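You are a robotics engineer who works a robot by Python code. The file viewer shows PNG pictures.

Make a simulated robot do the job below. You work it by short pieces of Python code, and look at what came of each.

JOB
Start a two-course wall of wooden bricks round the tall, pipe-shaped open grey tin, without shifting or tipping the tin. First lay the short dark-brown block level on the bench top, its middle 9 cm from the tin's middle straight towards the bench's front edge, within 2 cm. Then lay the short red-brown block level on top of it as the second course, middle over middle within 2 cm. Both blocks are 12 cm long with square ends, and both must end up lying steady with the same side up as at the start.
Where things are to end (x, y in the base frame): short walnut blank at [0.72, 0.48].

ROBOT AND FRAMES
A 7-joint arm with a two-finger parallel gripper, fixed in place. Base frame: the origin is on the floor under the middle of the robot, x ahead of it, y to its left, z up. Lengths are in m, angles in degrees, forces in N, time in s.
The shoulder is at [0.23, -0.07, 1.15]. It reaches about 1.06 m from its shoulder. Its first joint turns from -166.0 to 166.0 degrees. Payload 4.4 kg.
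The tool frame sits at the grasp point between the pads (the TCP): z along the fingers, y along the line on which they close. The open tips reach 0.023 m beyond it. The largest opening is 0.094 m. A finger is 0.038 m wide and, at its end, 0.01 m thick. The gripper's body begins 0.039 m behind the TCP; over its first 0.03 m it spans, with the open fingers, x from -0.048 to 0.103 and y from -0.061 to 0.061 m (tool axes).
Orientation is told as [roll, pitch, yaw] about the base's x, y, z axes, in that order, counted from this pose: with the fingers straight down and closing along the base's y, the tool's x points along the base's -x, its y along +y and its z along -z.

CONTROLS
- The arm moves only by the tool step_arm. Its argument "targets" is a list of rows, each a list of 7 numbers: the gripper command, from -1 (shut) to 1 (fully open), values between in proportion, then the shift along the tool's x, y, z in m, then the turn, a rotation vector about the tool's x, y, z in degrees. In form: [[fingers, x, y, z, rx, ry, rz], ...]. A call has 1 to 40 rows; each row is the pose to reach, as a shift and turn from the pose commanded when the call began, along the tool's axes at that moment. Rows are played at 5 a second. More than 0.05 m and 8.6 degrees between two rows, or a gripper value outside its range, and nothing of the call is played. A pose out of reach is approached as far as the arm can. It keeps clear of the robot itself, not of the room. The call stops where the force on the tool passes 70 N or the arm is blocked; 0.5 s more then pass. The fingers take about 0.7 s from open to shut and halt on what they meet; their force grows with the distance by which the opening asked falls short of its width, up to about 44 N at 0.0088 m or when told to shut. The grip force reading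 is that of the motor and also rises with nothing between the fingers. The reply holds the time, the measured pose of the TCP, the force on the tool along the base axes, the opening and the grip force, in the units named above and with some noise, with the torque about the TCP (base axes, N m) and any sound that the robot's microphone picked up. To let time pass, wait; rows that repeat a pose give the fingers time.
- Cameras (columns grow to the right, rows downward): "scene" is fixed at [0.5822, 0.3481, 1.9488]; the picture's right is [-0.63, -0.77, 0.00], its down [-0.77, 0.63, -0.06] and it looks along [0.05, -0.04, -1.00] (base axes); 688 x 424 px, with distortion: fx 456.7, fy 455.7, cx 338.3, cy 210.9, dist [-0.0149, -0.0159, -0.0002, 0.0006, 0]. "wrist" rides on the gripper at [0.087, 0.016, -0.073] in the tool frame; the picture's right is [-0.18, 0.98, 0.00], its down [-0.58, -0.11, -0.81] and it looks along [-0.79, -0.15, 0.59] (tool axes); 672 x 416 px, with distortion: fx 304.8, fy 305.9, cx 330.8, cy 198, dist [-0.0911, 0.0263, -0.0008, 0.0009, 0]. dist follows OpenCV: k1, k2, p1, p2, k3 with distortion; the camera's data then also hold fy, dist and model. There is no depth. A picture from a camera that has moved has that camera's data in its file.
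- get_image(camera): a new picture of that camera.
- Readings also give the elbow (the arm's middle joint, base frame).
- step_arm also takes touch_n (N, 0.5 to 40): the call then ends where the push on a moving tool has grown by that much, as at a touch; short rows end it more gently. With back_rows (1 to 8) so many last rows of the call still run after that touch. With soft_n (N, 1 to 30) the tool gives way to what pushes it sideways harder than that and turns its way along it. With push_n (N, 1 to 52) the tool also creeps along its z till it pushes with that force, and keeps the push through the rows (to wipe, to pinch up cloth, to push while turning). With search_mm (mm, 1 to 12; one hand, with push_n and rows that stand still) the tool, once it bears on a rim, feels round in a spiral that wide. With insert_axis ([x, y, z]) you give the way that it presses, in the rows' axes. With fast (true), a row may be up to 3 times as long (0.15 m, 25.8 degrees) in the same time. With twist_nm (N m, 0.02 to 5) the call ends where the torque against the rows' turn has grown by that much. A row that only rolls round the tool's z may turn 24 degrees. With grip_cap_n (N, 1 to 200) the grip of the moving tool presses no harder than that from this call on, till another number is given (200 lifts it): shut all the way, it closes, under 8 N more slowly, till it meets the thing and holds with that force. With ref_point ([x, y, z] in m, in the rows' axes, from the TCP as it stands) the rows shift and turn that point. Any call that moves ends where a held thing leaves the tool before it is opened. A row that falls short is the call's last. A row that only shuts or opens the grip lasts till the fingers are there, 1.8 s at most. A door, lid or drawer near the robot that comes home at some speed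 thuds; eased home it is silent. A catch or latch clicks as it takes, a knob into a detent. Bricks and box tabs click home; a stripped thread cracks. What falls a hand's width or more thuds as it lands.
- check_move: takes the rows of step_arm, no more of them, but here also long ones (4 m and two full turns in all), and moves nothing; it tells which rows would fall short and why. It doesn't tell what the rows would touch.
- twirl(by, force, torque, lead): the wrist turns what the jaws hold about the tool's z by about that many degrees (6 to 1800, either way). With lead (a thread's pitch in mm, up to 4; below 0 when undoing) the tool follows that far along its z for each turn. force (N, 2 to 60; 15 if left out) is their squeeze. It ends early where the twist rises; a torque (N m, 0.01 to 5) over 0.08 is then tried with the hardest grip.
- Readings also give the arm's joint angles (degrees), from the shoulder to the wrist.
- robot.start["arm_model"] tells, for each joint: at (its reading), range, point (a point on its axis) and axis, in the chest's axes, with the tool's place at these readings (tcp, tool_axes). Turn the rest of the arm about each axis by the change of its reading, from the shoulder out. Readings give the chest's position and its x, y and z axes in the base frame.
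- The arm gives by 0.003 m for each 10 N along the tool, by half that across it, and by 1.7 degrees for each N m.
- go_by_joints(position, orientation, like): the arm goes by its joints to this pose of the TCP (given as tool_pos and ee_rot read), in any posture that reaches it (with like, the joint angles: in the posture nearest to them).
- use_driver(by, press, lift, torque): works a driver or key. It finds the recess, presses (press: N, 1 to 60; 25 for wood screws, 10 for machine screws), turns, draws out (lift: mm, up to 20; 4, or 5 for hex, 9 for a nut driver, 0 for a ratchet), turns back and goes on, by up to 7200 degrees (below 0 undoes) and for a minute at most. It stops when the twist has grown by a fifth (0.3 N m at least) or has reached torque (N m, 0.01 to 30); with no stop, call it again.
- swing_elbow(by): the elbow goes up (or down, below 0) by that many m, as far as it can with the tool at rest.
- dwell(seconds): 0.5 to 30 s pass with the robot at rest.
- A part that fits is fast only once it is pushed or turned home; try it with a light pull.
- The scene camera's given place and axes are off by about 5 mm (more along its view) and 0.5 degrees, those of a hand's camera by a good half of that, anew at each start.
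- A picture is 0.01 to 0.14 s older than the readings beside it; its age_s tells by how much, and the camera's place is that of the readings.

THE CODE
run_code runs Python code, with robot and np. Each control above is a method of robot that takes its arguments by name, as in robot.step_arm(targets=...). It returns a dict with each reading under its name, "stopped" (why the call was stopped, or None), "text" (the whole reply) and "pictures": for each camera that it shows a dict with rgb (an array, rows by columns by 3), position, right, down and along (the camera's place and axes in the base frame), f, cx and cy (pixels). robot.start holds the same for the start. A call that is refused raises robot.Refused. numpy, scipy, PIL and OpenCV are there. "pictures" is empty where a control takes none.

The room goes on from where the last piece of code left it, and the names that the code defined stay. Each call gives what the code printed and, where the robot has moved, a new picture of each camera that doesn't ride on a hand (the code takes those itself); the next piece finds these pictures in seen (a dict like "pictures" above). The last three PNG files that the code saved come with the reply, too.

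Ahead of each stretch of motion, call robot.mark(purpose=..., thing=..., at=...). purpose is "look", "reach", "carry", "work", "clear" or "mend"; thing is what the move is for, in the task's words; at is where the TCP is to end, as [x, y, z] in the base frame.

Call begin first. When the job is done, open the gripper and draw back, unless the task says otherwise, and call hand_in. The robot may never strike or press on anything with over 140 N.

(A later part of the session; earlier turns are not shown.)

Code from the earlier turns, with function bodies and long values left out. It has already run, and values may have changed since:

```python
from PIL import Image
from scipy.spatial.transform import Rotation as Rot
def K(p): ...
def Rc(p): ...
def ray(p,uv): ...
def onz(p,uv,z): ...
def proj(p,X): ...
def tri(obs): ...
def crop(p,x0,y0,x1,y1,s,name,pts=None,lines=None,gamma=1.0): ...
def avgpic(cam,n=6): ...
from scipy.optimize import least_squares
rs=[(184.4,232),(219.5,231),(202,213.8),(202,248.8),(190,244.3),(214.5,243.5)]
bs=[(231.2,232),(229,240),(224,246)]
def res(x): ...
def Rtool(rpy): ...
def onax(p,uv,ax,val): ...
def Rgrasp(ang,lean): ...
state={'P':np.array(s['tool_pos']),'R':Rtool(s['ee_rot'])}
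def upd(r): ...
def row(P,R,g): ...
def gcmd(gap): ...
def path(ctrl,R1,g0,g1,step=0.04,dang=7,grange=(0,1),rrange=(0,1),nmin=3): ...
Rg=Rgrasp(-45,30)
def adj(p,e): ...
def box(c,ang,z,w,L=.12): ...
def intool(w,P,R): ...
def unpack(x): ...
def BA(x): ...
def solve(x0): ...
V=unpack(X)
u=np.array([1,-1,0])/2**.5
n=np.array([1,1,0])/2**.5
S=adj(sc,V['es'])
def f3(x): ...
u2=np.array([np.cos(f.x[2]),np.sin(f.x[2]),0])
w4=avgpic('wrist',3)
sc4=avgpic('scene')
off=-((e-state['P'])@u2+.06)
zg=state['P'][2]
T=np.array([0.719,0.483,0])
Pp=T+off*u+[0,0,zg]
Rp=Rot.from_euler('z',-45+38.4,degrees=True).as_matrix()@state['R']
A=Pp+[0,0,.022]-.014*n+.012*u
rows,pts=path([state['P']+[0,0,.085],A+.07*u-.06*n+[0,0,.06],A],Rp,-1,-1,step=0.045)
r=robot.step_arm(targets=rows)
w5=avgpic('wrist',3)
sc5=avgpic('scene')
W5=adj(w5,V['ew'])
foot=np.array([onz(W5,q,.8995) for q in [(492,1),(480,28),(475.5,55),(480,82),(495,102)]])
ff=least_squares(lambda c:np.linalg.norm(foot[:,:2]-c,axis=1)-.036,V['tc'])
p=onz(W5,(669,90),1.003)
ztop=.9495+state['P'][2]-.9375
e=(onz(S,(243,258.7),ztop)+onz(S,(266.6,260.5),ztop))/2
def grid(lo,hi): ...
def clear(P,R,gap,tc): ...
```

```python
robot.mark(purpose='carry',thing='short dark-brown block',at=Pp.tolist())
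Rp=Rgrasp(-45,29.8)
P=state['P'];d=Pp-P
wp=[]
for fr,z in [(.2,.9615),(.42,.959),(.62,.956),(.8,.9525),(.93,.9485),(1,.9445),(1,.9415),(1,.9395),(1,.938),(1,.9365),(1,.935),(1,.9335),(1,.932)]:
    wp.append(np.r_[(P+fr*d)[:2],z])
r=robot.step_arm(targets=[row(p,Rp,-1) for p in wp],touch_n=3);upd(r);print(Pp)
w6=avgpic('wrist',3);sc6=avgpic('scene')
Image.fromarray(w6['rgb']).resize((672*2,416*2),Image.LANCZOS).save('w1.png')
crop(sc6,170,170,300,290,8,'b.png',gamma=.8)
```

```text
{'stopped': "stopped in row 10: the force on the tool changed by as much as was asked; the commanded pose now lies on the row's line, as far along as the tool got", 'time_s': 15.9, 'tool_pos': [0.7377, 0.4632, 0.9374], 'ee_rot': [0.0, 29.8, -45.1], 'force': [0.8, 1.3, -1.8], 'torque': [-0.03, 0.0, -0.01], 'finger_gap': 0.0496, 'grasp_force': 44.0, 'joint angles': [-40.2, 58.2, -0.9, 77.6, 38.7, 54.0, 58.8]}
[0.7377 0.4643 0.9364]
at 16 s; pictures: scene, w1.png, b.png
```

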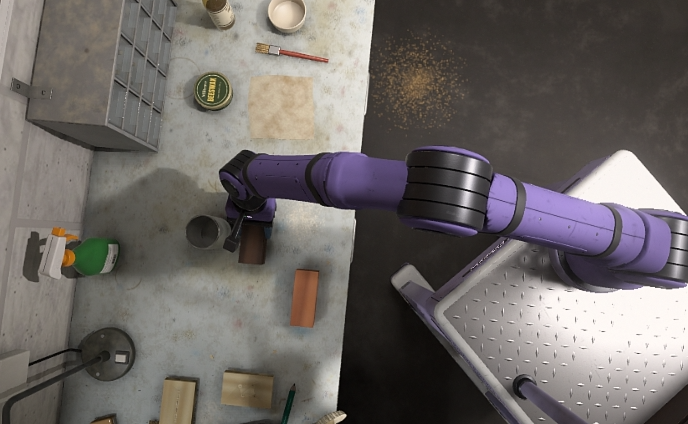

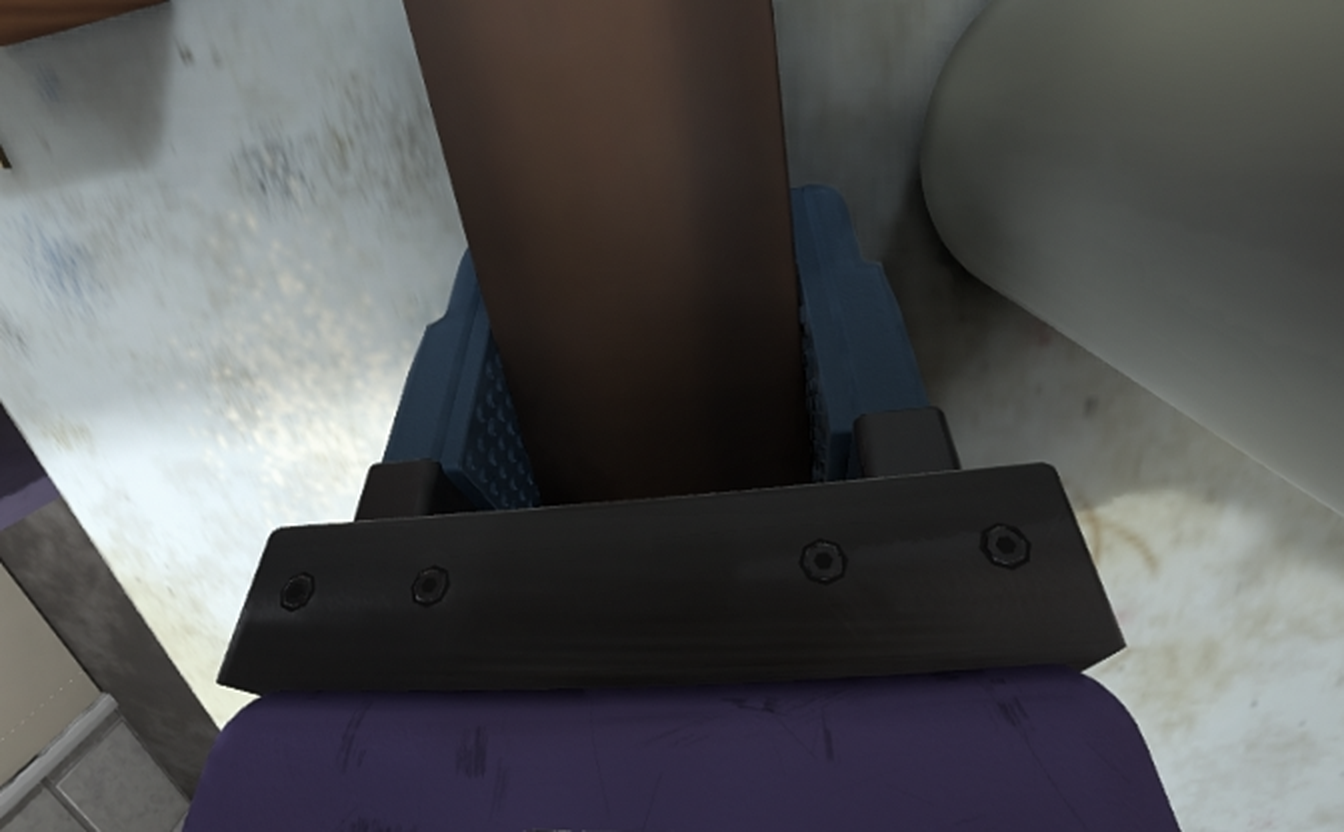

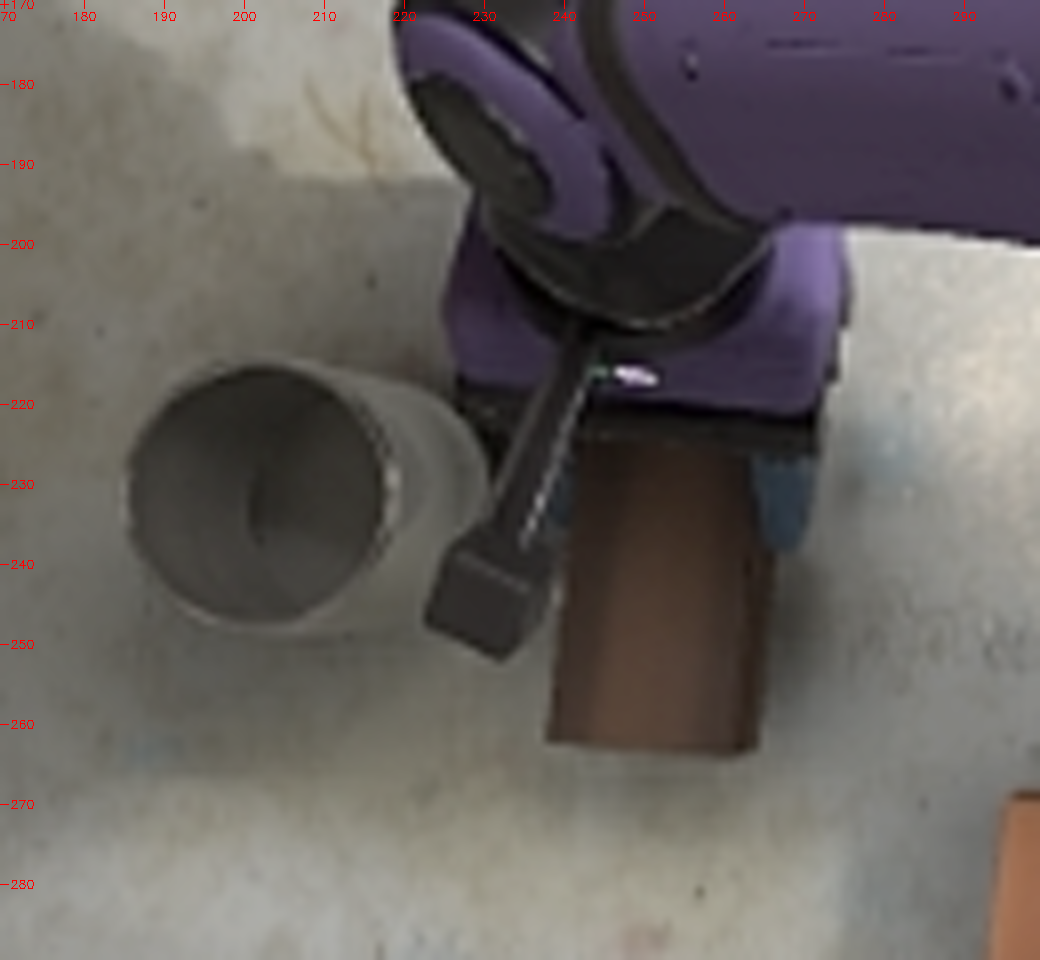

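```python
Pdown=state['P'].copy()
up=state['P']+[0,0,.062]
robot.mark(purpose='clear',thing='short dark-brown block',at=up.tolist())
g1=gcmd(.062)
rows,pts=path([up],state['R'],g1,g1,step=0.025)
r=robot.step_arm(targets=[[g1,0,0,0,0,0,0]]+rows);upd(r)
if r['stopped'] is None:
    G=np.r_[V['rc'],0.940]+0.010*u
    pre=np.r_[V['rc'],1.015]
    robot.mark(purpose='reach',thing='short red-brown block',at=G.tolist())
    rows,pts=path([(state['P']+pre)/2+[0,0,.03]-.02*n,pre],Rg,g1,gcmd(.085),step=0.045,grange=(.3,1))
    r=robot.step_arm(targets=rows);upd(r)
w7=avgpic('wrist',3);sc7=avgpic('scene')
W7=adj(w7,V['ew']);pp=proj(W7,box(V['rc'],V['ra'],.9495,.05));print(pp)
crop(w7,150,0,520,300,3,'a.png',gamma=.8,pts=pp)
crop(sc7,170,170,340,340,6,'b.png',gamma=.8)
```

```text
{'stopped': None, 'time_s': 17.5, 'tool_pos': [0.7366, 0.4629, 1.0004], 'ee_rot': [-0.2, 29.8, -45.2], 'force': [0.1, -0.6, 0.4], 'torque': [0.01, -0.02, -0.01], 'finger_gap': 0.0615, 'grasp_force': 0.1, 'joint angles': [-40.6, 53.1, -1.6, 78.3, 37.3, 57.8, 61.9]}
{'stopped': None, 'time_s': 19.4, 'tool_pos': [0.5394, 0.4802, 1.0122], 'ee_rot': [0.6, 29.9, -45.1], 'force': [-0.5, -0.6, 0.4], 'torque': [0.0, -0.04, -0.01], 'finger_gap': 0.0836, 'grasp_force': 0.0, 'joint angles': [-49.2, 40.6, 4.9, 103.6, 43.9, 39.7, 62.6]}
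[[317.9741 240.6266]
 [395.2633 232.6646]
 [372.6358  19.7072]
 [274.6968  39.505 ]]
at 19 s; pictures: scene, a.png, b.png
```

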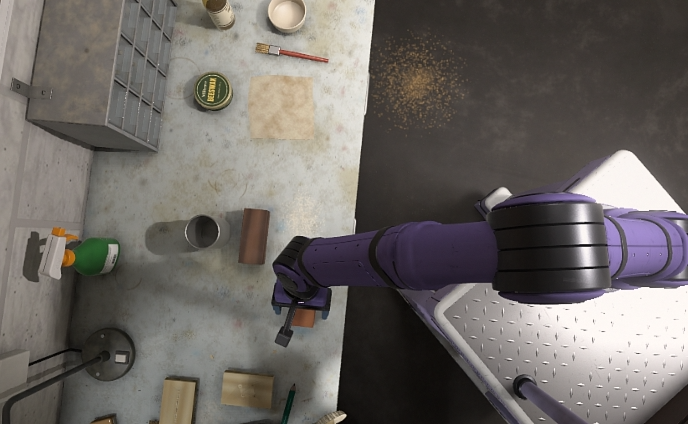

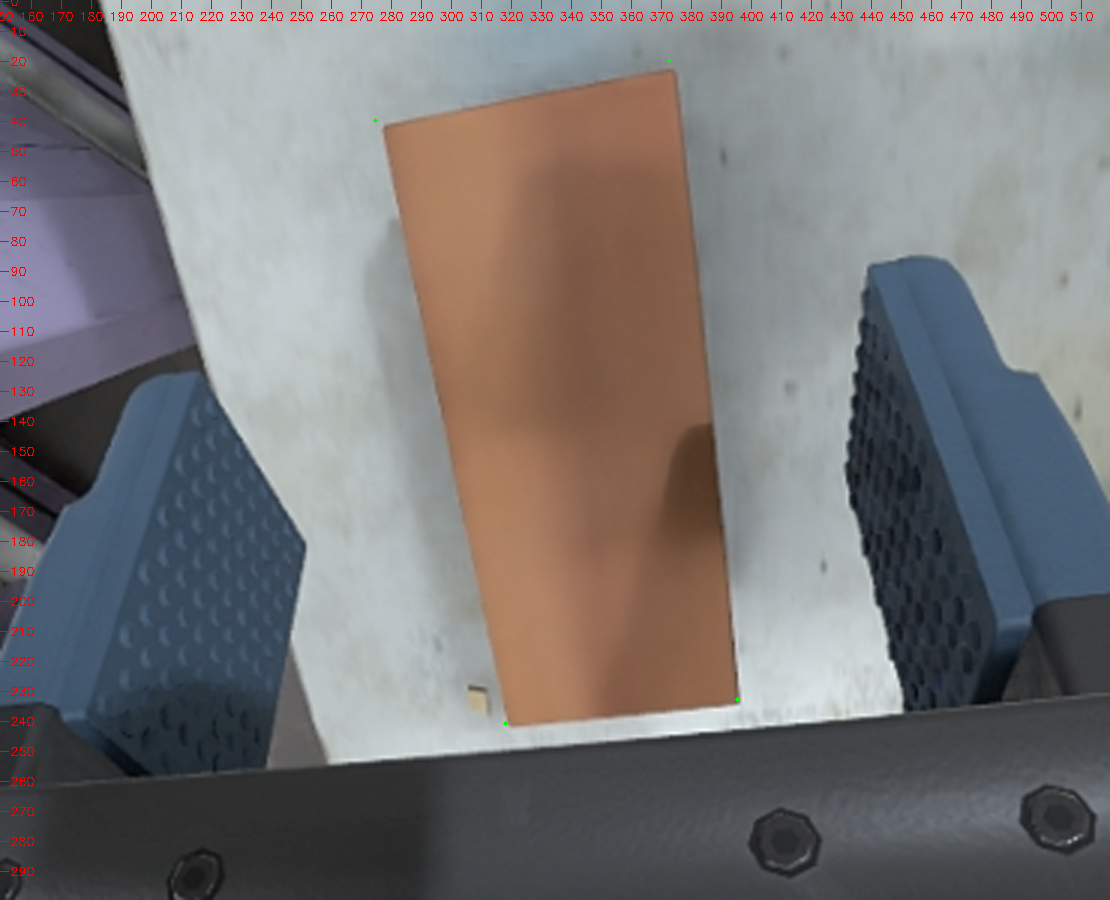

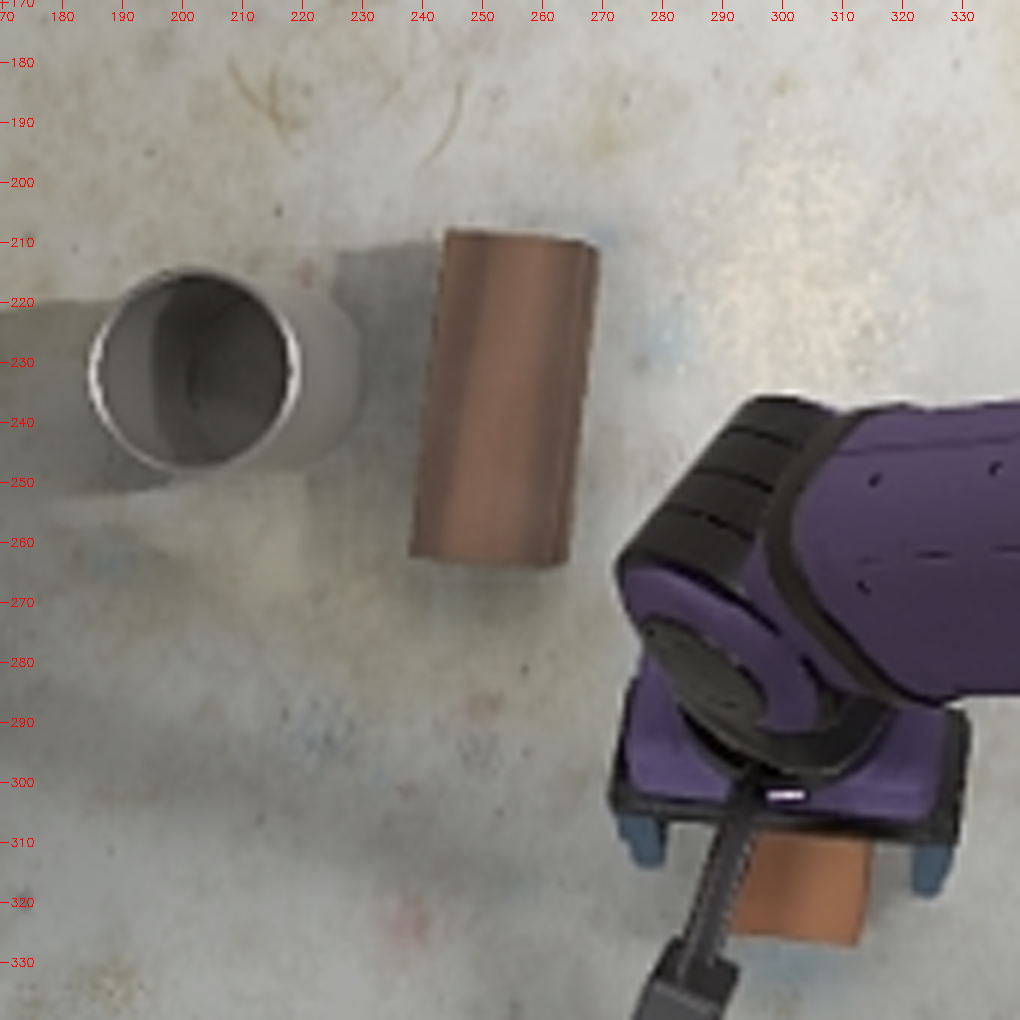

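```python
rd=np.array([onz(W7,q,.9495) for q in [(319,241.8),(396,233.8),(374.6,22.5),(277.3,42)]]);rc=rd.mean(0)
d=rd[0]-rd[3]+rd[1]-rd[2];ra=np.degrees(np.arctan2(d[1],d[0]));print('red',rc,ra,[round(np.linalg.norm(rd[i]-rd[i-1]),4) for i in range(4)])
dk2=np.array([onz(S,q,.9485) for q in [(266.2,209.6),(243.7,207.7),(237.9,262.2),(260.6,264.2)]]);print('dark',dk2.mean(0),(dk2.mean(0)[:2]-V['tc'])@n[:2],(dk2.mean(0)[:2]-V['tc'])@u[:2])
G=np.r_[rc[:2],0.940]+0.010*u;Rg3=Rgrasp(ra,30)
robot.mark(purpose='reach',thing='short red-brown block',at=G.tolist())
rows,pts=path([G+[0,0,.04],G],Rg3,gcmd(.085),gcmd(.076),step=0.025)
r=robot.step_arm(targets=rows);upd(r);print(G)
w8=robot.get_image(camera='wrist')['pictures']['wrist'];W8=adj(w8,V['ew'])
pp=proj(W8,[rc+a*u+b*n for a in(-.04,0) for b in(-.018,.018)]).round().astype(int)
col=np.array([w8['rgb'][v_,u_] for u_,v_ in pp],float);print(col)
if r['stopped'] is None and (col[:,0]>1.3*col[:,2]).all():
    r=robot.step_arm(targets=[[-1,0,0,0,0,0,0]]);upd(r)
w9=avgpic('wrist',3);sc9=avgpic('scene')
crop(w9,150,0,520,300,3,'a.png',gamma=.8)
crop(sc9,260,260,350,350,9,'b.png',gamma=.8)
```

```text
red [0.5425 0.4798 0.9495] -45.10704536814992 [np.float64(0.1196), np.float64(0.0499), np.float64(0.1195), np.float64(0.0497)]
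dark [0.7175 0.4819 0.9485] -0.09391194965587447 0.00088193019655451
{'stopped': None, 'time_s': 20.7, 'tool_pos': [0.5518, 0.4738, 0.94], 'ee_rot': [-0.5, 29.9, -45.2], 'force': [0.3, 0.0, 0.9], 'torque': [-0.02, -0.01, 0.02], 'finger_gap': 0.0762, 'grasp_force': 0.1, 'joint angles': [-47.2, 47.9, 5.8, 102.6, 46.7, 36.2, 56.1]}
[0.5496 0.4727 0.94  ]
[[176. 123.  88.]
 [150.  96.  72.]
 [123.  85.  62.]
 [104.  70.  53.]]
{'stopped': None, 'time_s': 21.8, 'tool_pos': [0.5518, 0.474, 0.9401], 'ee_rot': [-0.5, 29.9, -45.2], 'force': [-0.5, 0.4, 1.7], 'torque': [-0.02, -0.08, 0.02], 'finger_gap': 0.0496, 'grasp_force': 43.9, 'joint angles': [-47.2, 47.9, 5.8, 102.5, 46.6, 36.3, 56.1]}
at 22 s; pictures: scene, a.png, b.png
```

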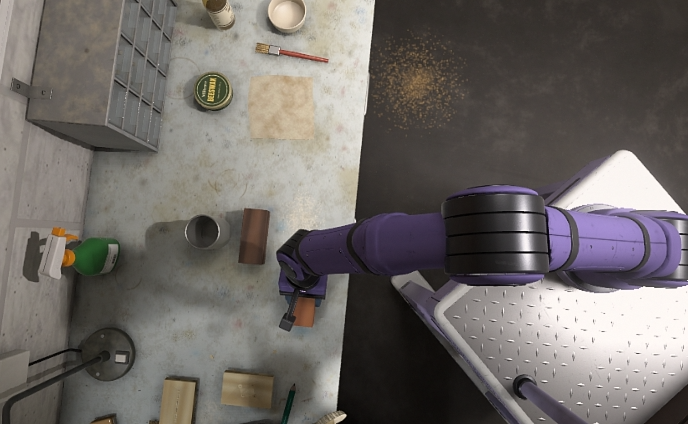

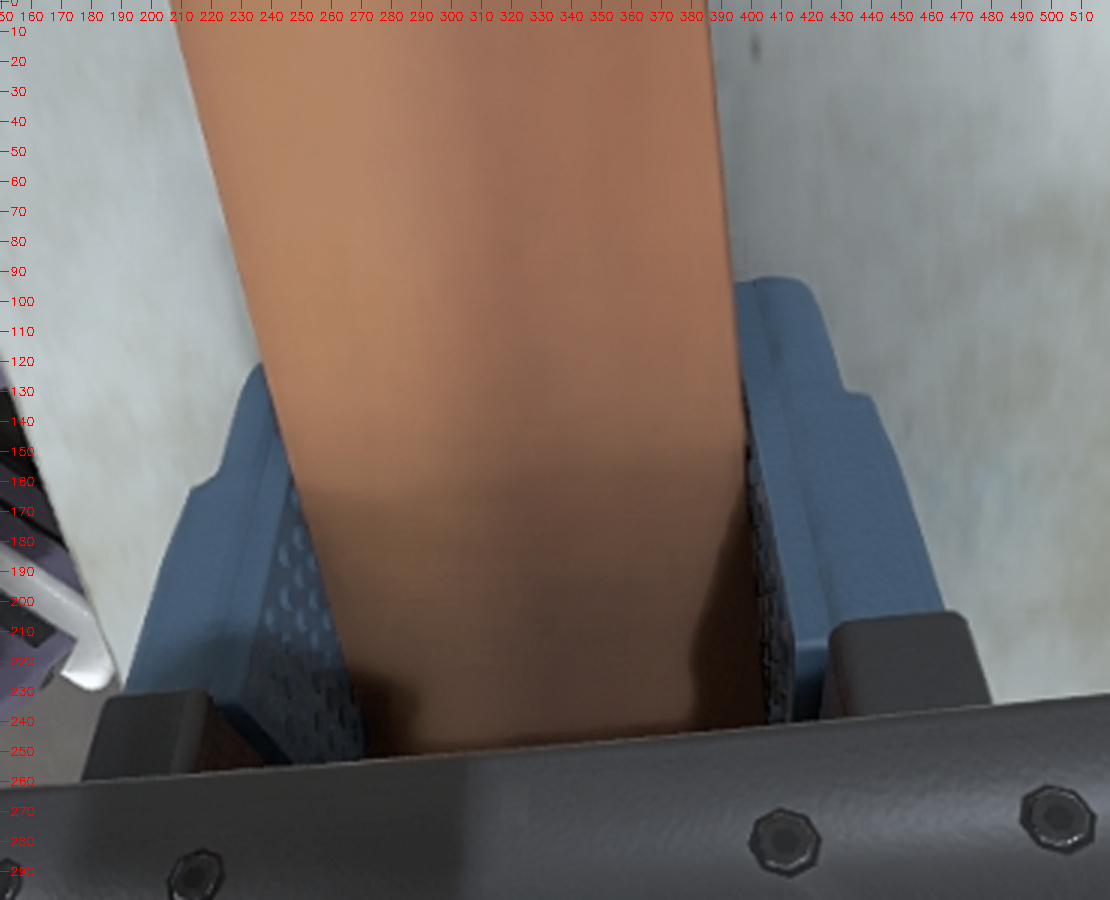

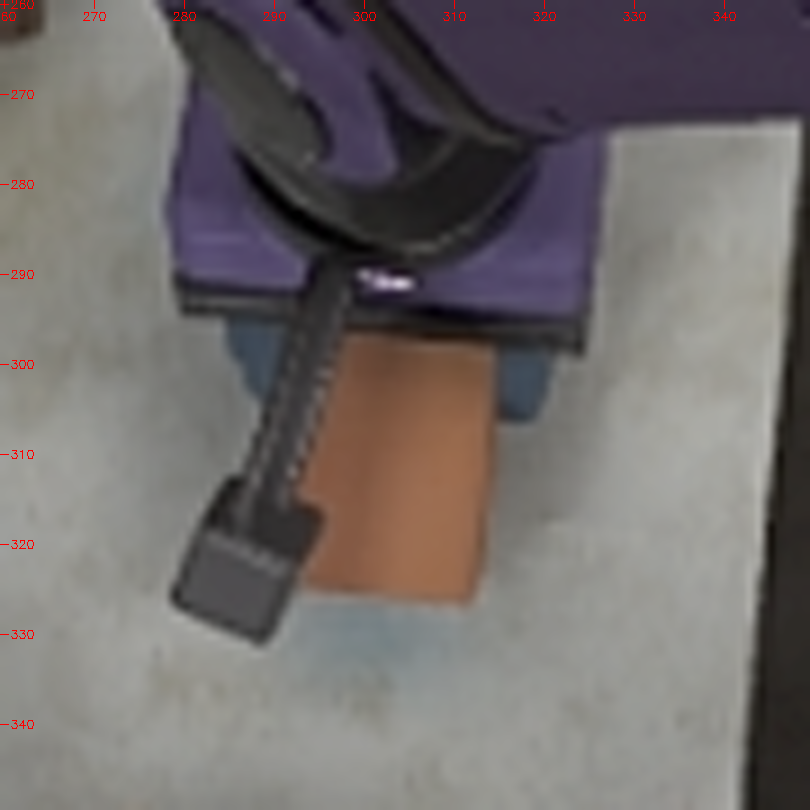

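```python
off2=(state['P']-rc)@u;print(off2)
DC=np.array([0.7188,0.4818,0])
Pp2=DC+off2*u+[0,0,state['P'][2]+.05]
Rp2=Rgrasp(-45.1,29.9)
A=Pp2+[0,0,.014]
rows,pts=path([state['P']+[0,0,.115],A-.015*n-.015*u+[0,0,.04],A],Rp2,-1,-1,step=0.035)
for p in pts: print(p,round((p-Pp2)@n,3),min(clear(p,Rp2,.05,ff.x).values()))
print(clear(Pp2,Rp2,.06,ff.x))
robot.mark(purpose='carry',thing='short red-brown block',at=Pp2.tolist())
assert all(p[2]>1.003 for p in pts if (p-Pp2)@n>-.085)
r=robot.step_arm(targets=rows);upd(r);print(A)
w10=avgpic('wrist',3);sc10=avgpic('scene')
Image.fromarray(w10['rgb']).resize((672*2,416*2),Image.LANCZOS).save('w1.png')
pp=proj(S,box(dk2.mean(0),np.radians(-45),.9485+state['P'][2]-.94,.0495))
crop(sc10,170,170,300,290,8,'b.png',gamma=.7,pts=np.r_[pp,proj(S,dk2)])
```

```text
0.010697254890643267
[0.5519 0.474  0.9456] -0.124 0.1325
[0.5536 0.474  0.9606] -0.122 0.1322
[0.5604 0.474  0.982 ] -0.118 0.1287
[0.5764 0.474  1.0045] -0.106 0.1188
[0.602  0.4741 1.0217] -0.088 0.1055
[0.6327 0.4741 1.0305] -0.066 0.0874
[0.6637 0.4742 1.0316] -0.044 0.0661
[0.691  0.4742 1.0269] -0.025 0.0456
[0.7117 0.4742 1.0182] -0.01 0.0313
[0.7233 0.4742 1.0086] -0.002 0.0222
[0.7264 0.4742 1.0041] 0.0 0.0191
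{'rail': 0.0249, 'body': 0.0431, 'fing': 0.0127, 'tip': 0.0167, 'cam': 0.0725}
{'stopped': None, 'time_s': 24.4, 'tool_pos': [0.7263, 0.4751, 1.0057], 'ee_rot': [0.0, 30.0, -44.9], 'force': [-0.4, -0.2, -2.6], 'torque': [0.0, -0.01, 0.01], 'finger_gap': 0.0496, 'grasp_force': 43.8, 'joint angles': [-41.2, 52.7, -0.7, 78.1, 36.8, 57.6, 63.1]}
[0.7264 0.4742 1.0041]
at 24 s; pictures: scene, w1.png, b.png
```

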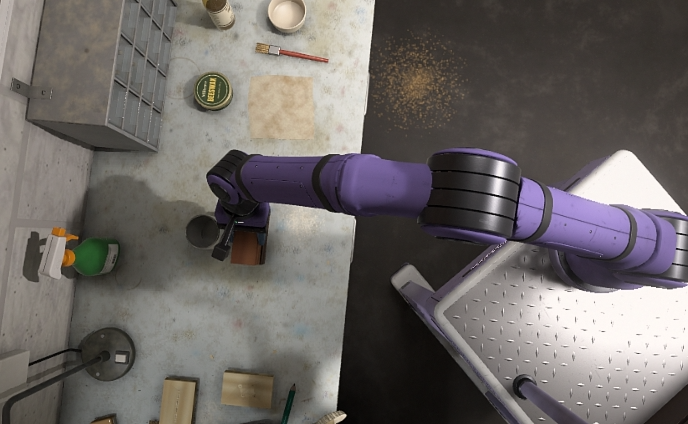

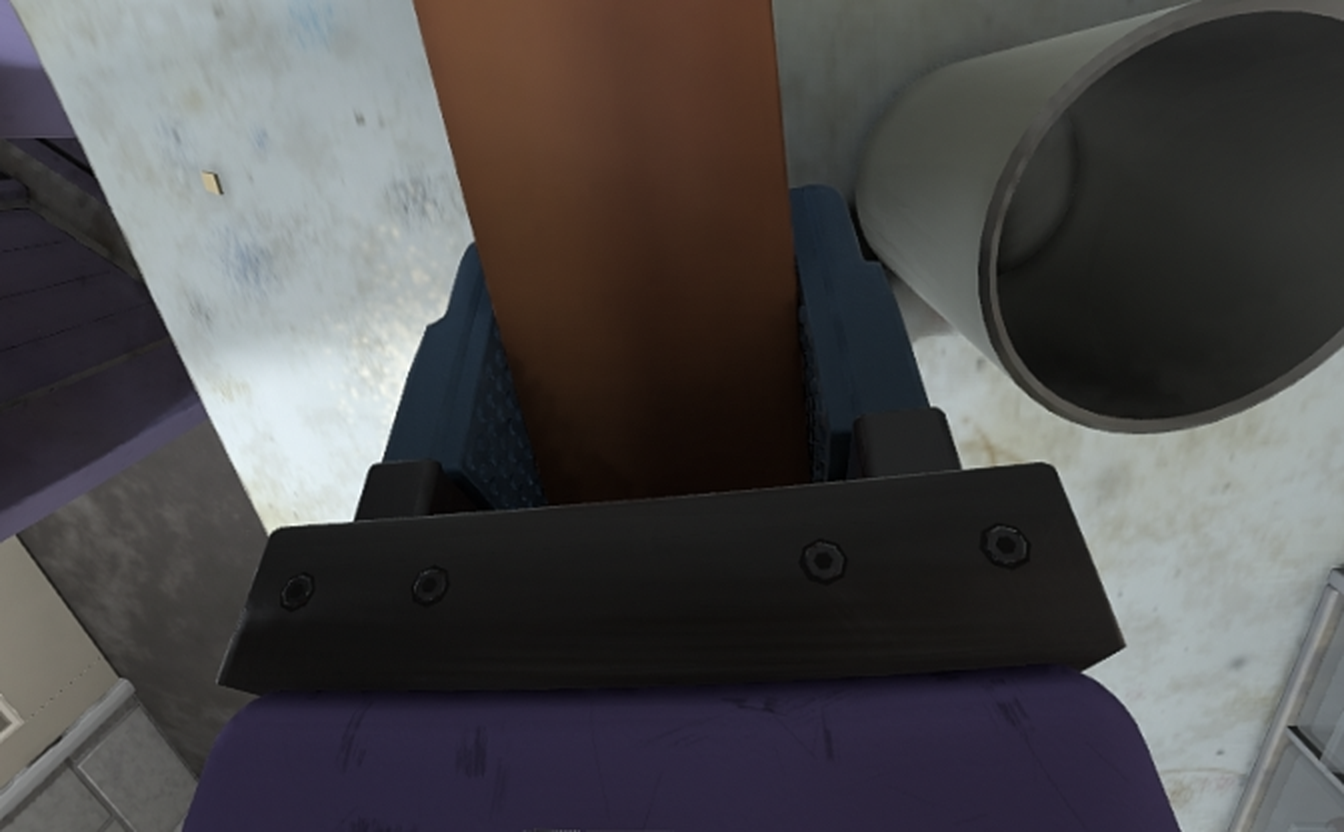

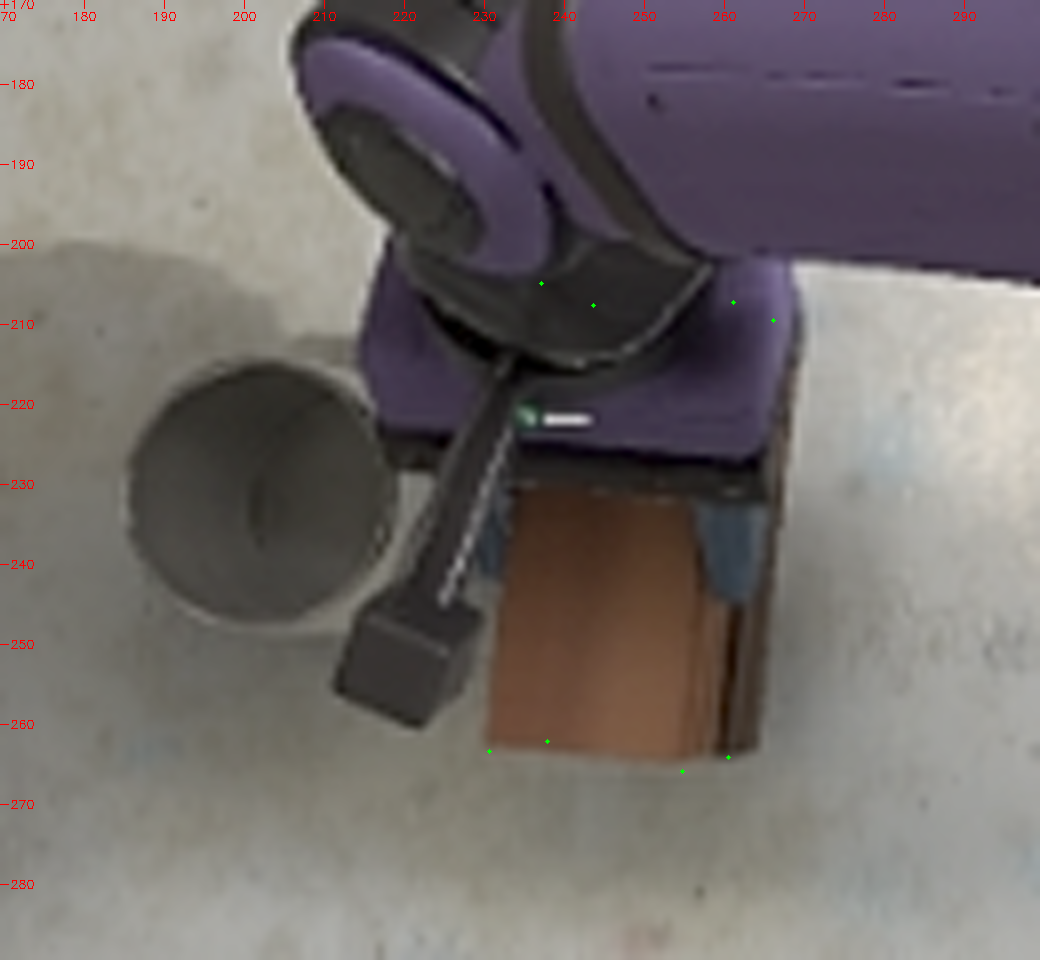

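```python
tgt=Pp2-.001*u
robot.mark(purpose='carry',thing='short red-brown block',at=tgt.tolist())
P=state['P'];d=tgt-P
wp=[np.r_[(P+fr*d)[:2],z] for fr,z in [(.4,1.002),(.8,.998),(1,.9948),(1,.9925),(1,.991),(1,.9895),(1,.988),(1,.9865),(1,.985)]]
r=robot.step_arm(targets=[row(p,state['R'],-1) for p in wp],touch_n=3);upd(r)
sc11=avgpic('scene')
pp=proj(S,box(dk2.mean(0),np.radians(-45),.9985,.0495))
crop(sc11,170,170,300,290,8,'b.png',gamma=.7,pts=np.r_[pp,proj(S,dk2)])
```

```text
{'stopped': "stopped in row 7: the force on the tool changed by as much as was asked; the commanded pose now lies on the row's line, as far along as the tool got", 'time_s': 26.4, 'tool_pos': [0.7239, 0.4735, 0.99], 'ee_rot': [0.0, 29.9, -44.9], 'force': [-0.6, 0.2, -1.7], 'torque': [-0.02, -0.01, 0.01], 'finger_gap': 0.0496, 'grasp_force': 44.7, 'joint angles': [-41.0, 53.6, -0.4, 78.7, 37.1, 56.3, 62.2]}
at 26 s; pictures: scene, b.png
```

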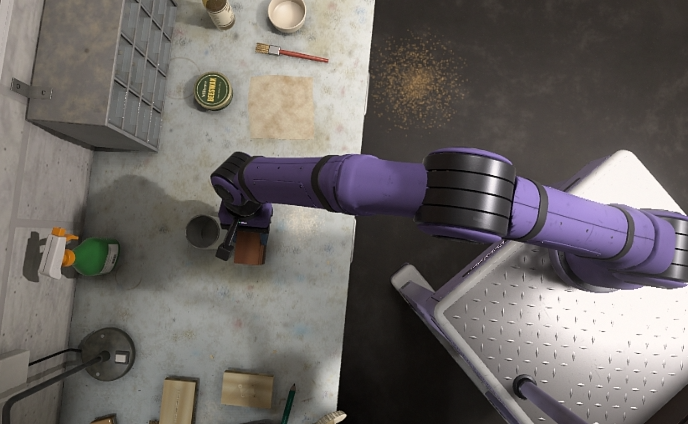

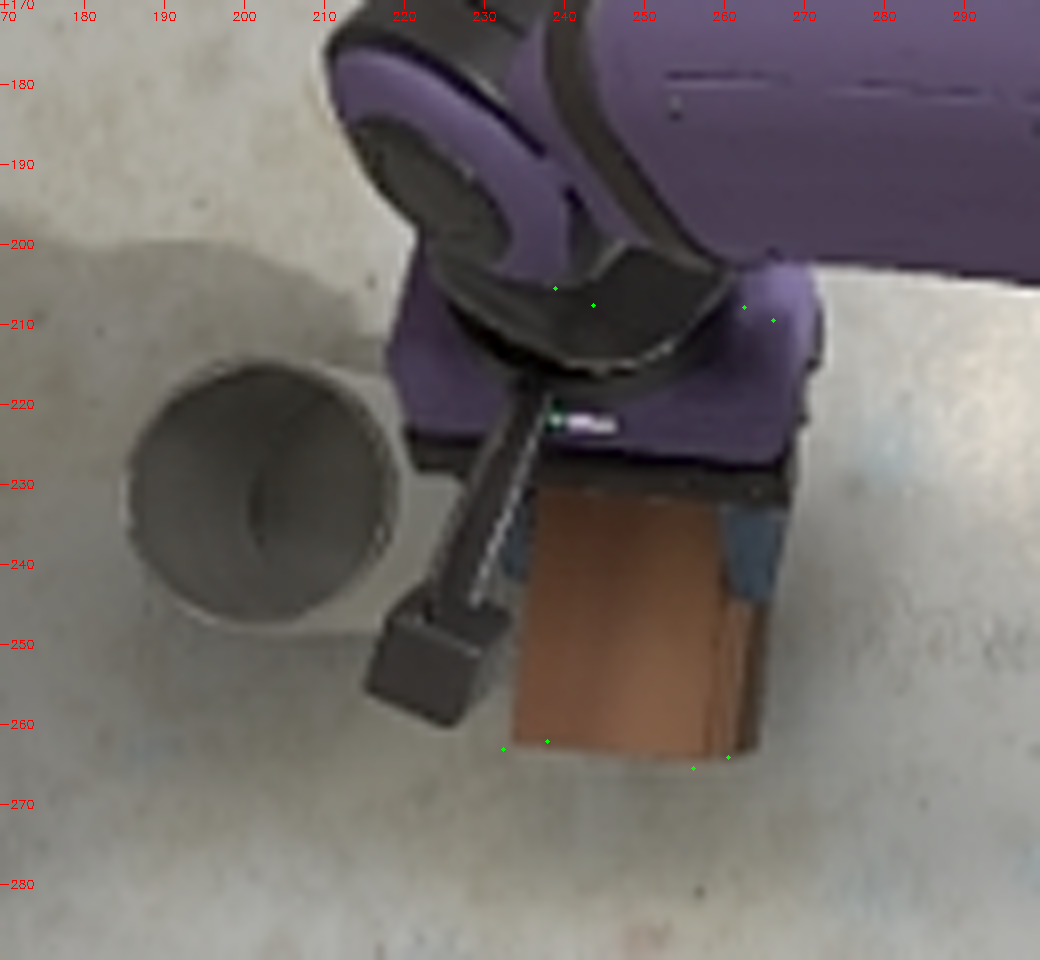

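```python
P=state['P'];end=P-.14*n+[0,0,.15]
robot.mark(purpose='clear',thing='short red-brown block',at=end.tolist())
rows,pts=path([P+[0,0,.07],P+[0,0,.10],P+[0,0,.14],end],state['R'],g1,1,step=0.04,grange=(.35,.9))
for p in pts: print(p,round((p-P)@n,4))
assert all(abs((p-P)@n)<.002 for p in pts if p[2]<1.04)
r=robot.step_arm(targets=[[g1,0,0,0,0,0,0]]+rows);upd(r)
w12=avgpic('wrist',3);sc12=avgpic('scene')
Image.fromarray(w12['rgb']).resize((672*2,416*2),Image.LANCZOS).save('w1.png')
pp=proj(S,box(dk2.mean(0),np.radians(-45),.9985,.0495))
crop(sc12,170,170,300,290,8,'b.png',gamma=.8,pts=np.r_[pp,np.array(rs),np.array(bs)])
```

```text
[0.7239 0.4735 0.9969] -0.0
[0.7239 0.4735 1.0157] -0.0
[0.7236 0.4732 1.0434] -0.0004
[0.7209 0.4705 1.0767] -0.0042
[0.7079 0.4575 1.1075] -0.0227
[0.6853 0.4349 1.125 ] -0.0546
[0.6623 0.4119 1.1335] -0.0871
[0.643  0.3926 1.1376] -0.1144
[0.6298 0.3794 1.1395] -0.1331
[0.6249 0.3745 1.14  ] -0.14
{'stopped': None, 'time_s': 29.4, 'tool_pos': [0.6254, 0.372, 1.1397], 'ee_rot': [0.2, 29.8, -45.0], 'force': [-0.2, 0.0, -0.2], 'torque': [0.0, -0.01, -0.02], 'finger_gap': 0.0939, 'grasp_force': 0.0, 'joint angles': [-39.7, 28.4, 0.0, 103.9, 36.6, 56.6, 61.6]}
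at 29 s; pictures: scene, w1.png, b.png
```

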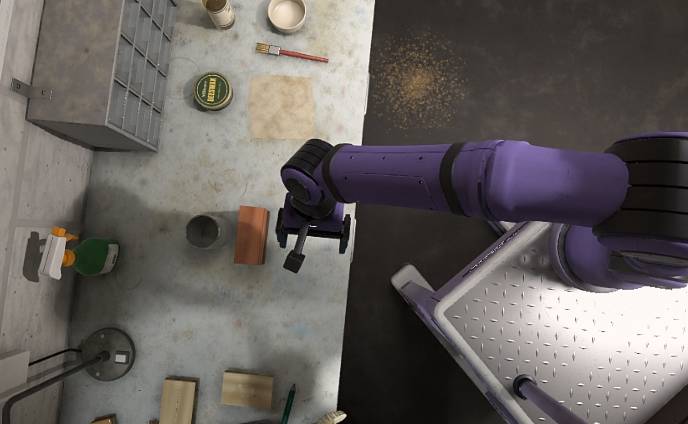

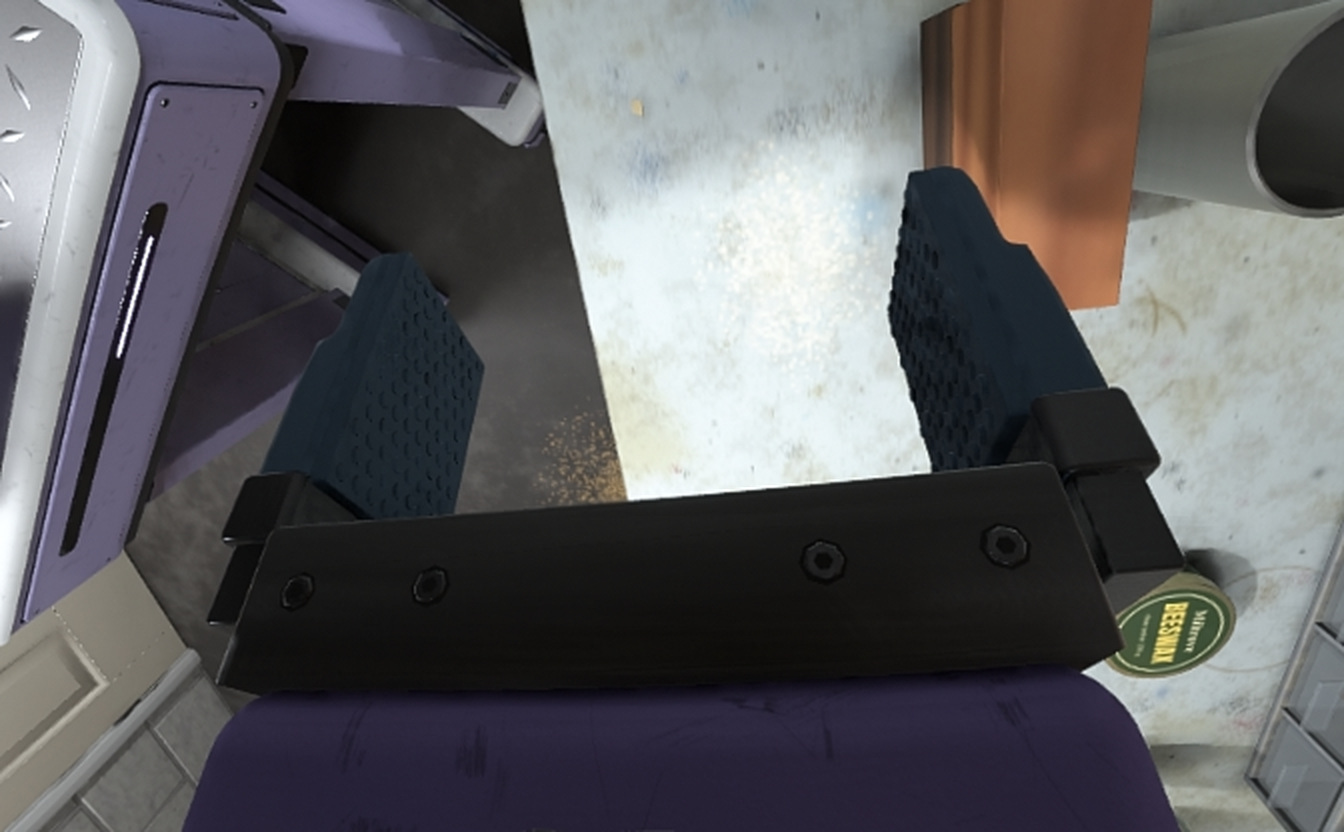

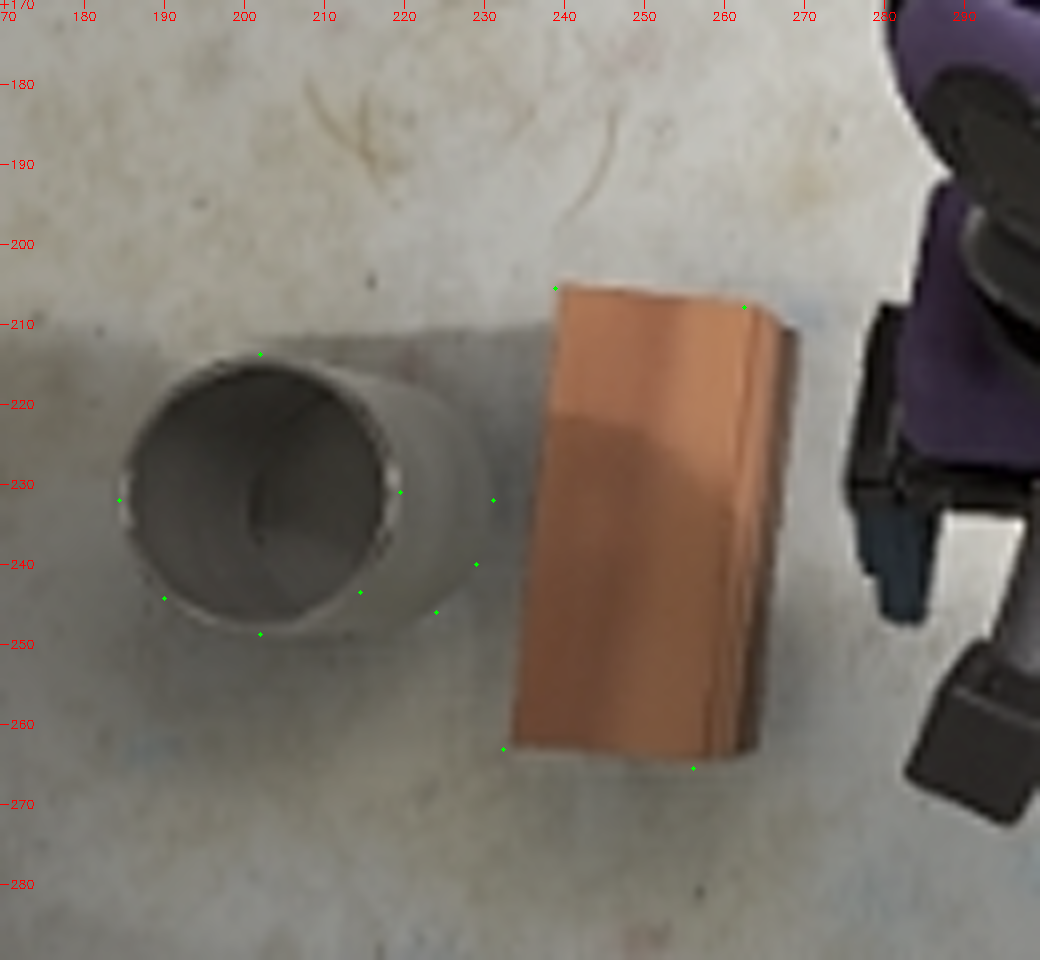

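Request:
hand_in()

```text
Handed in.
```

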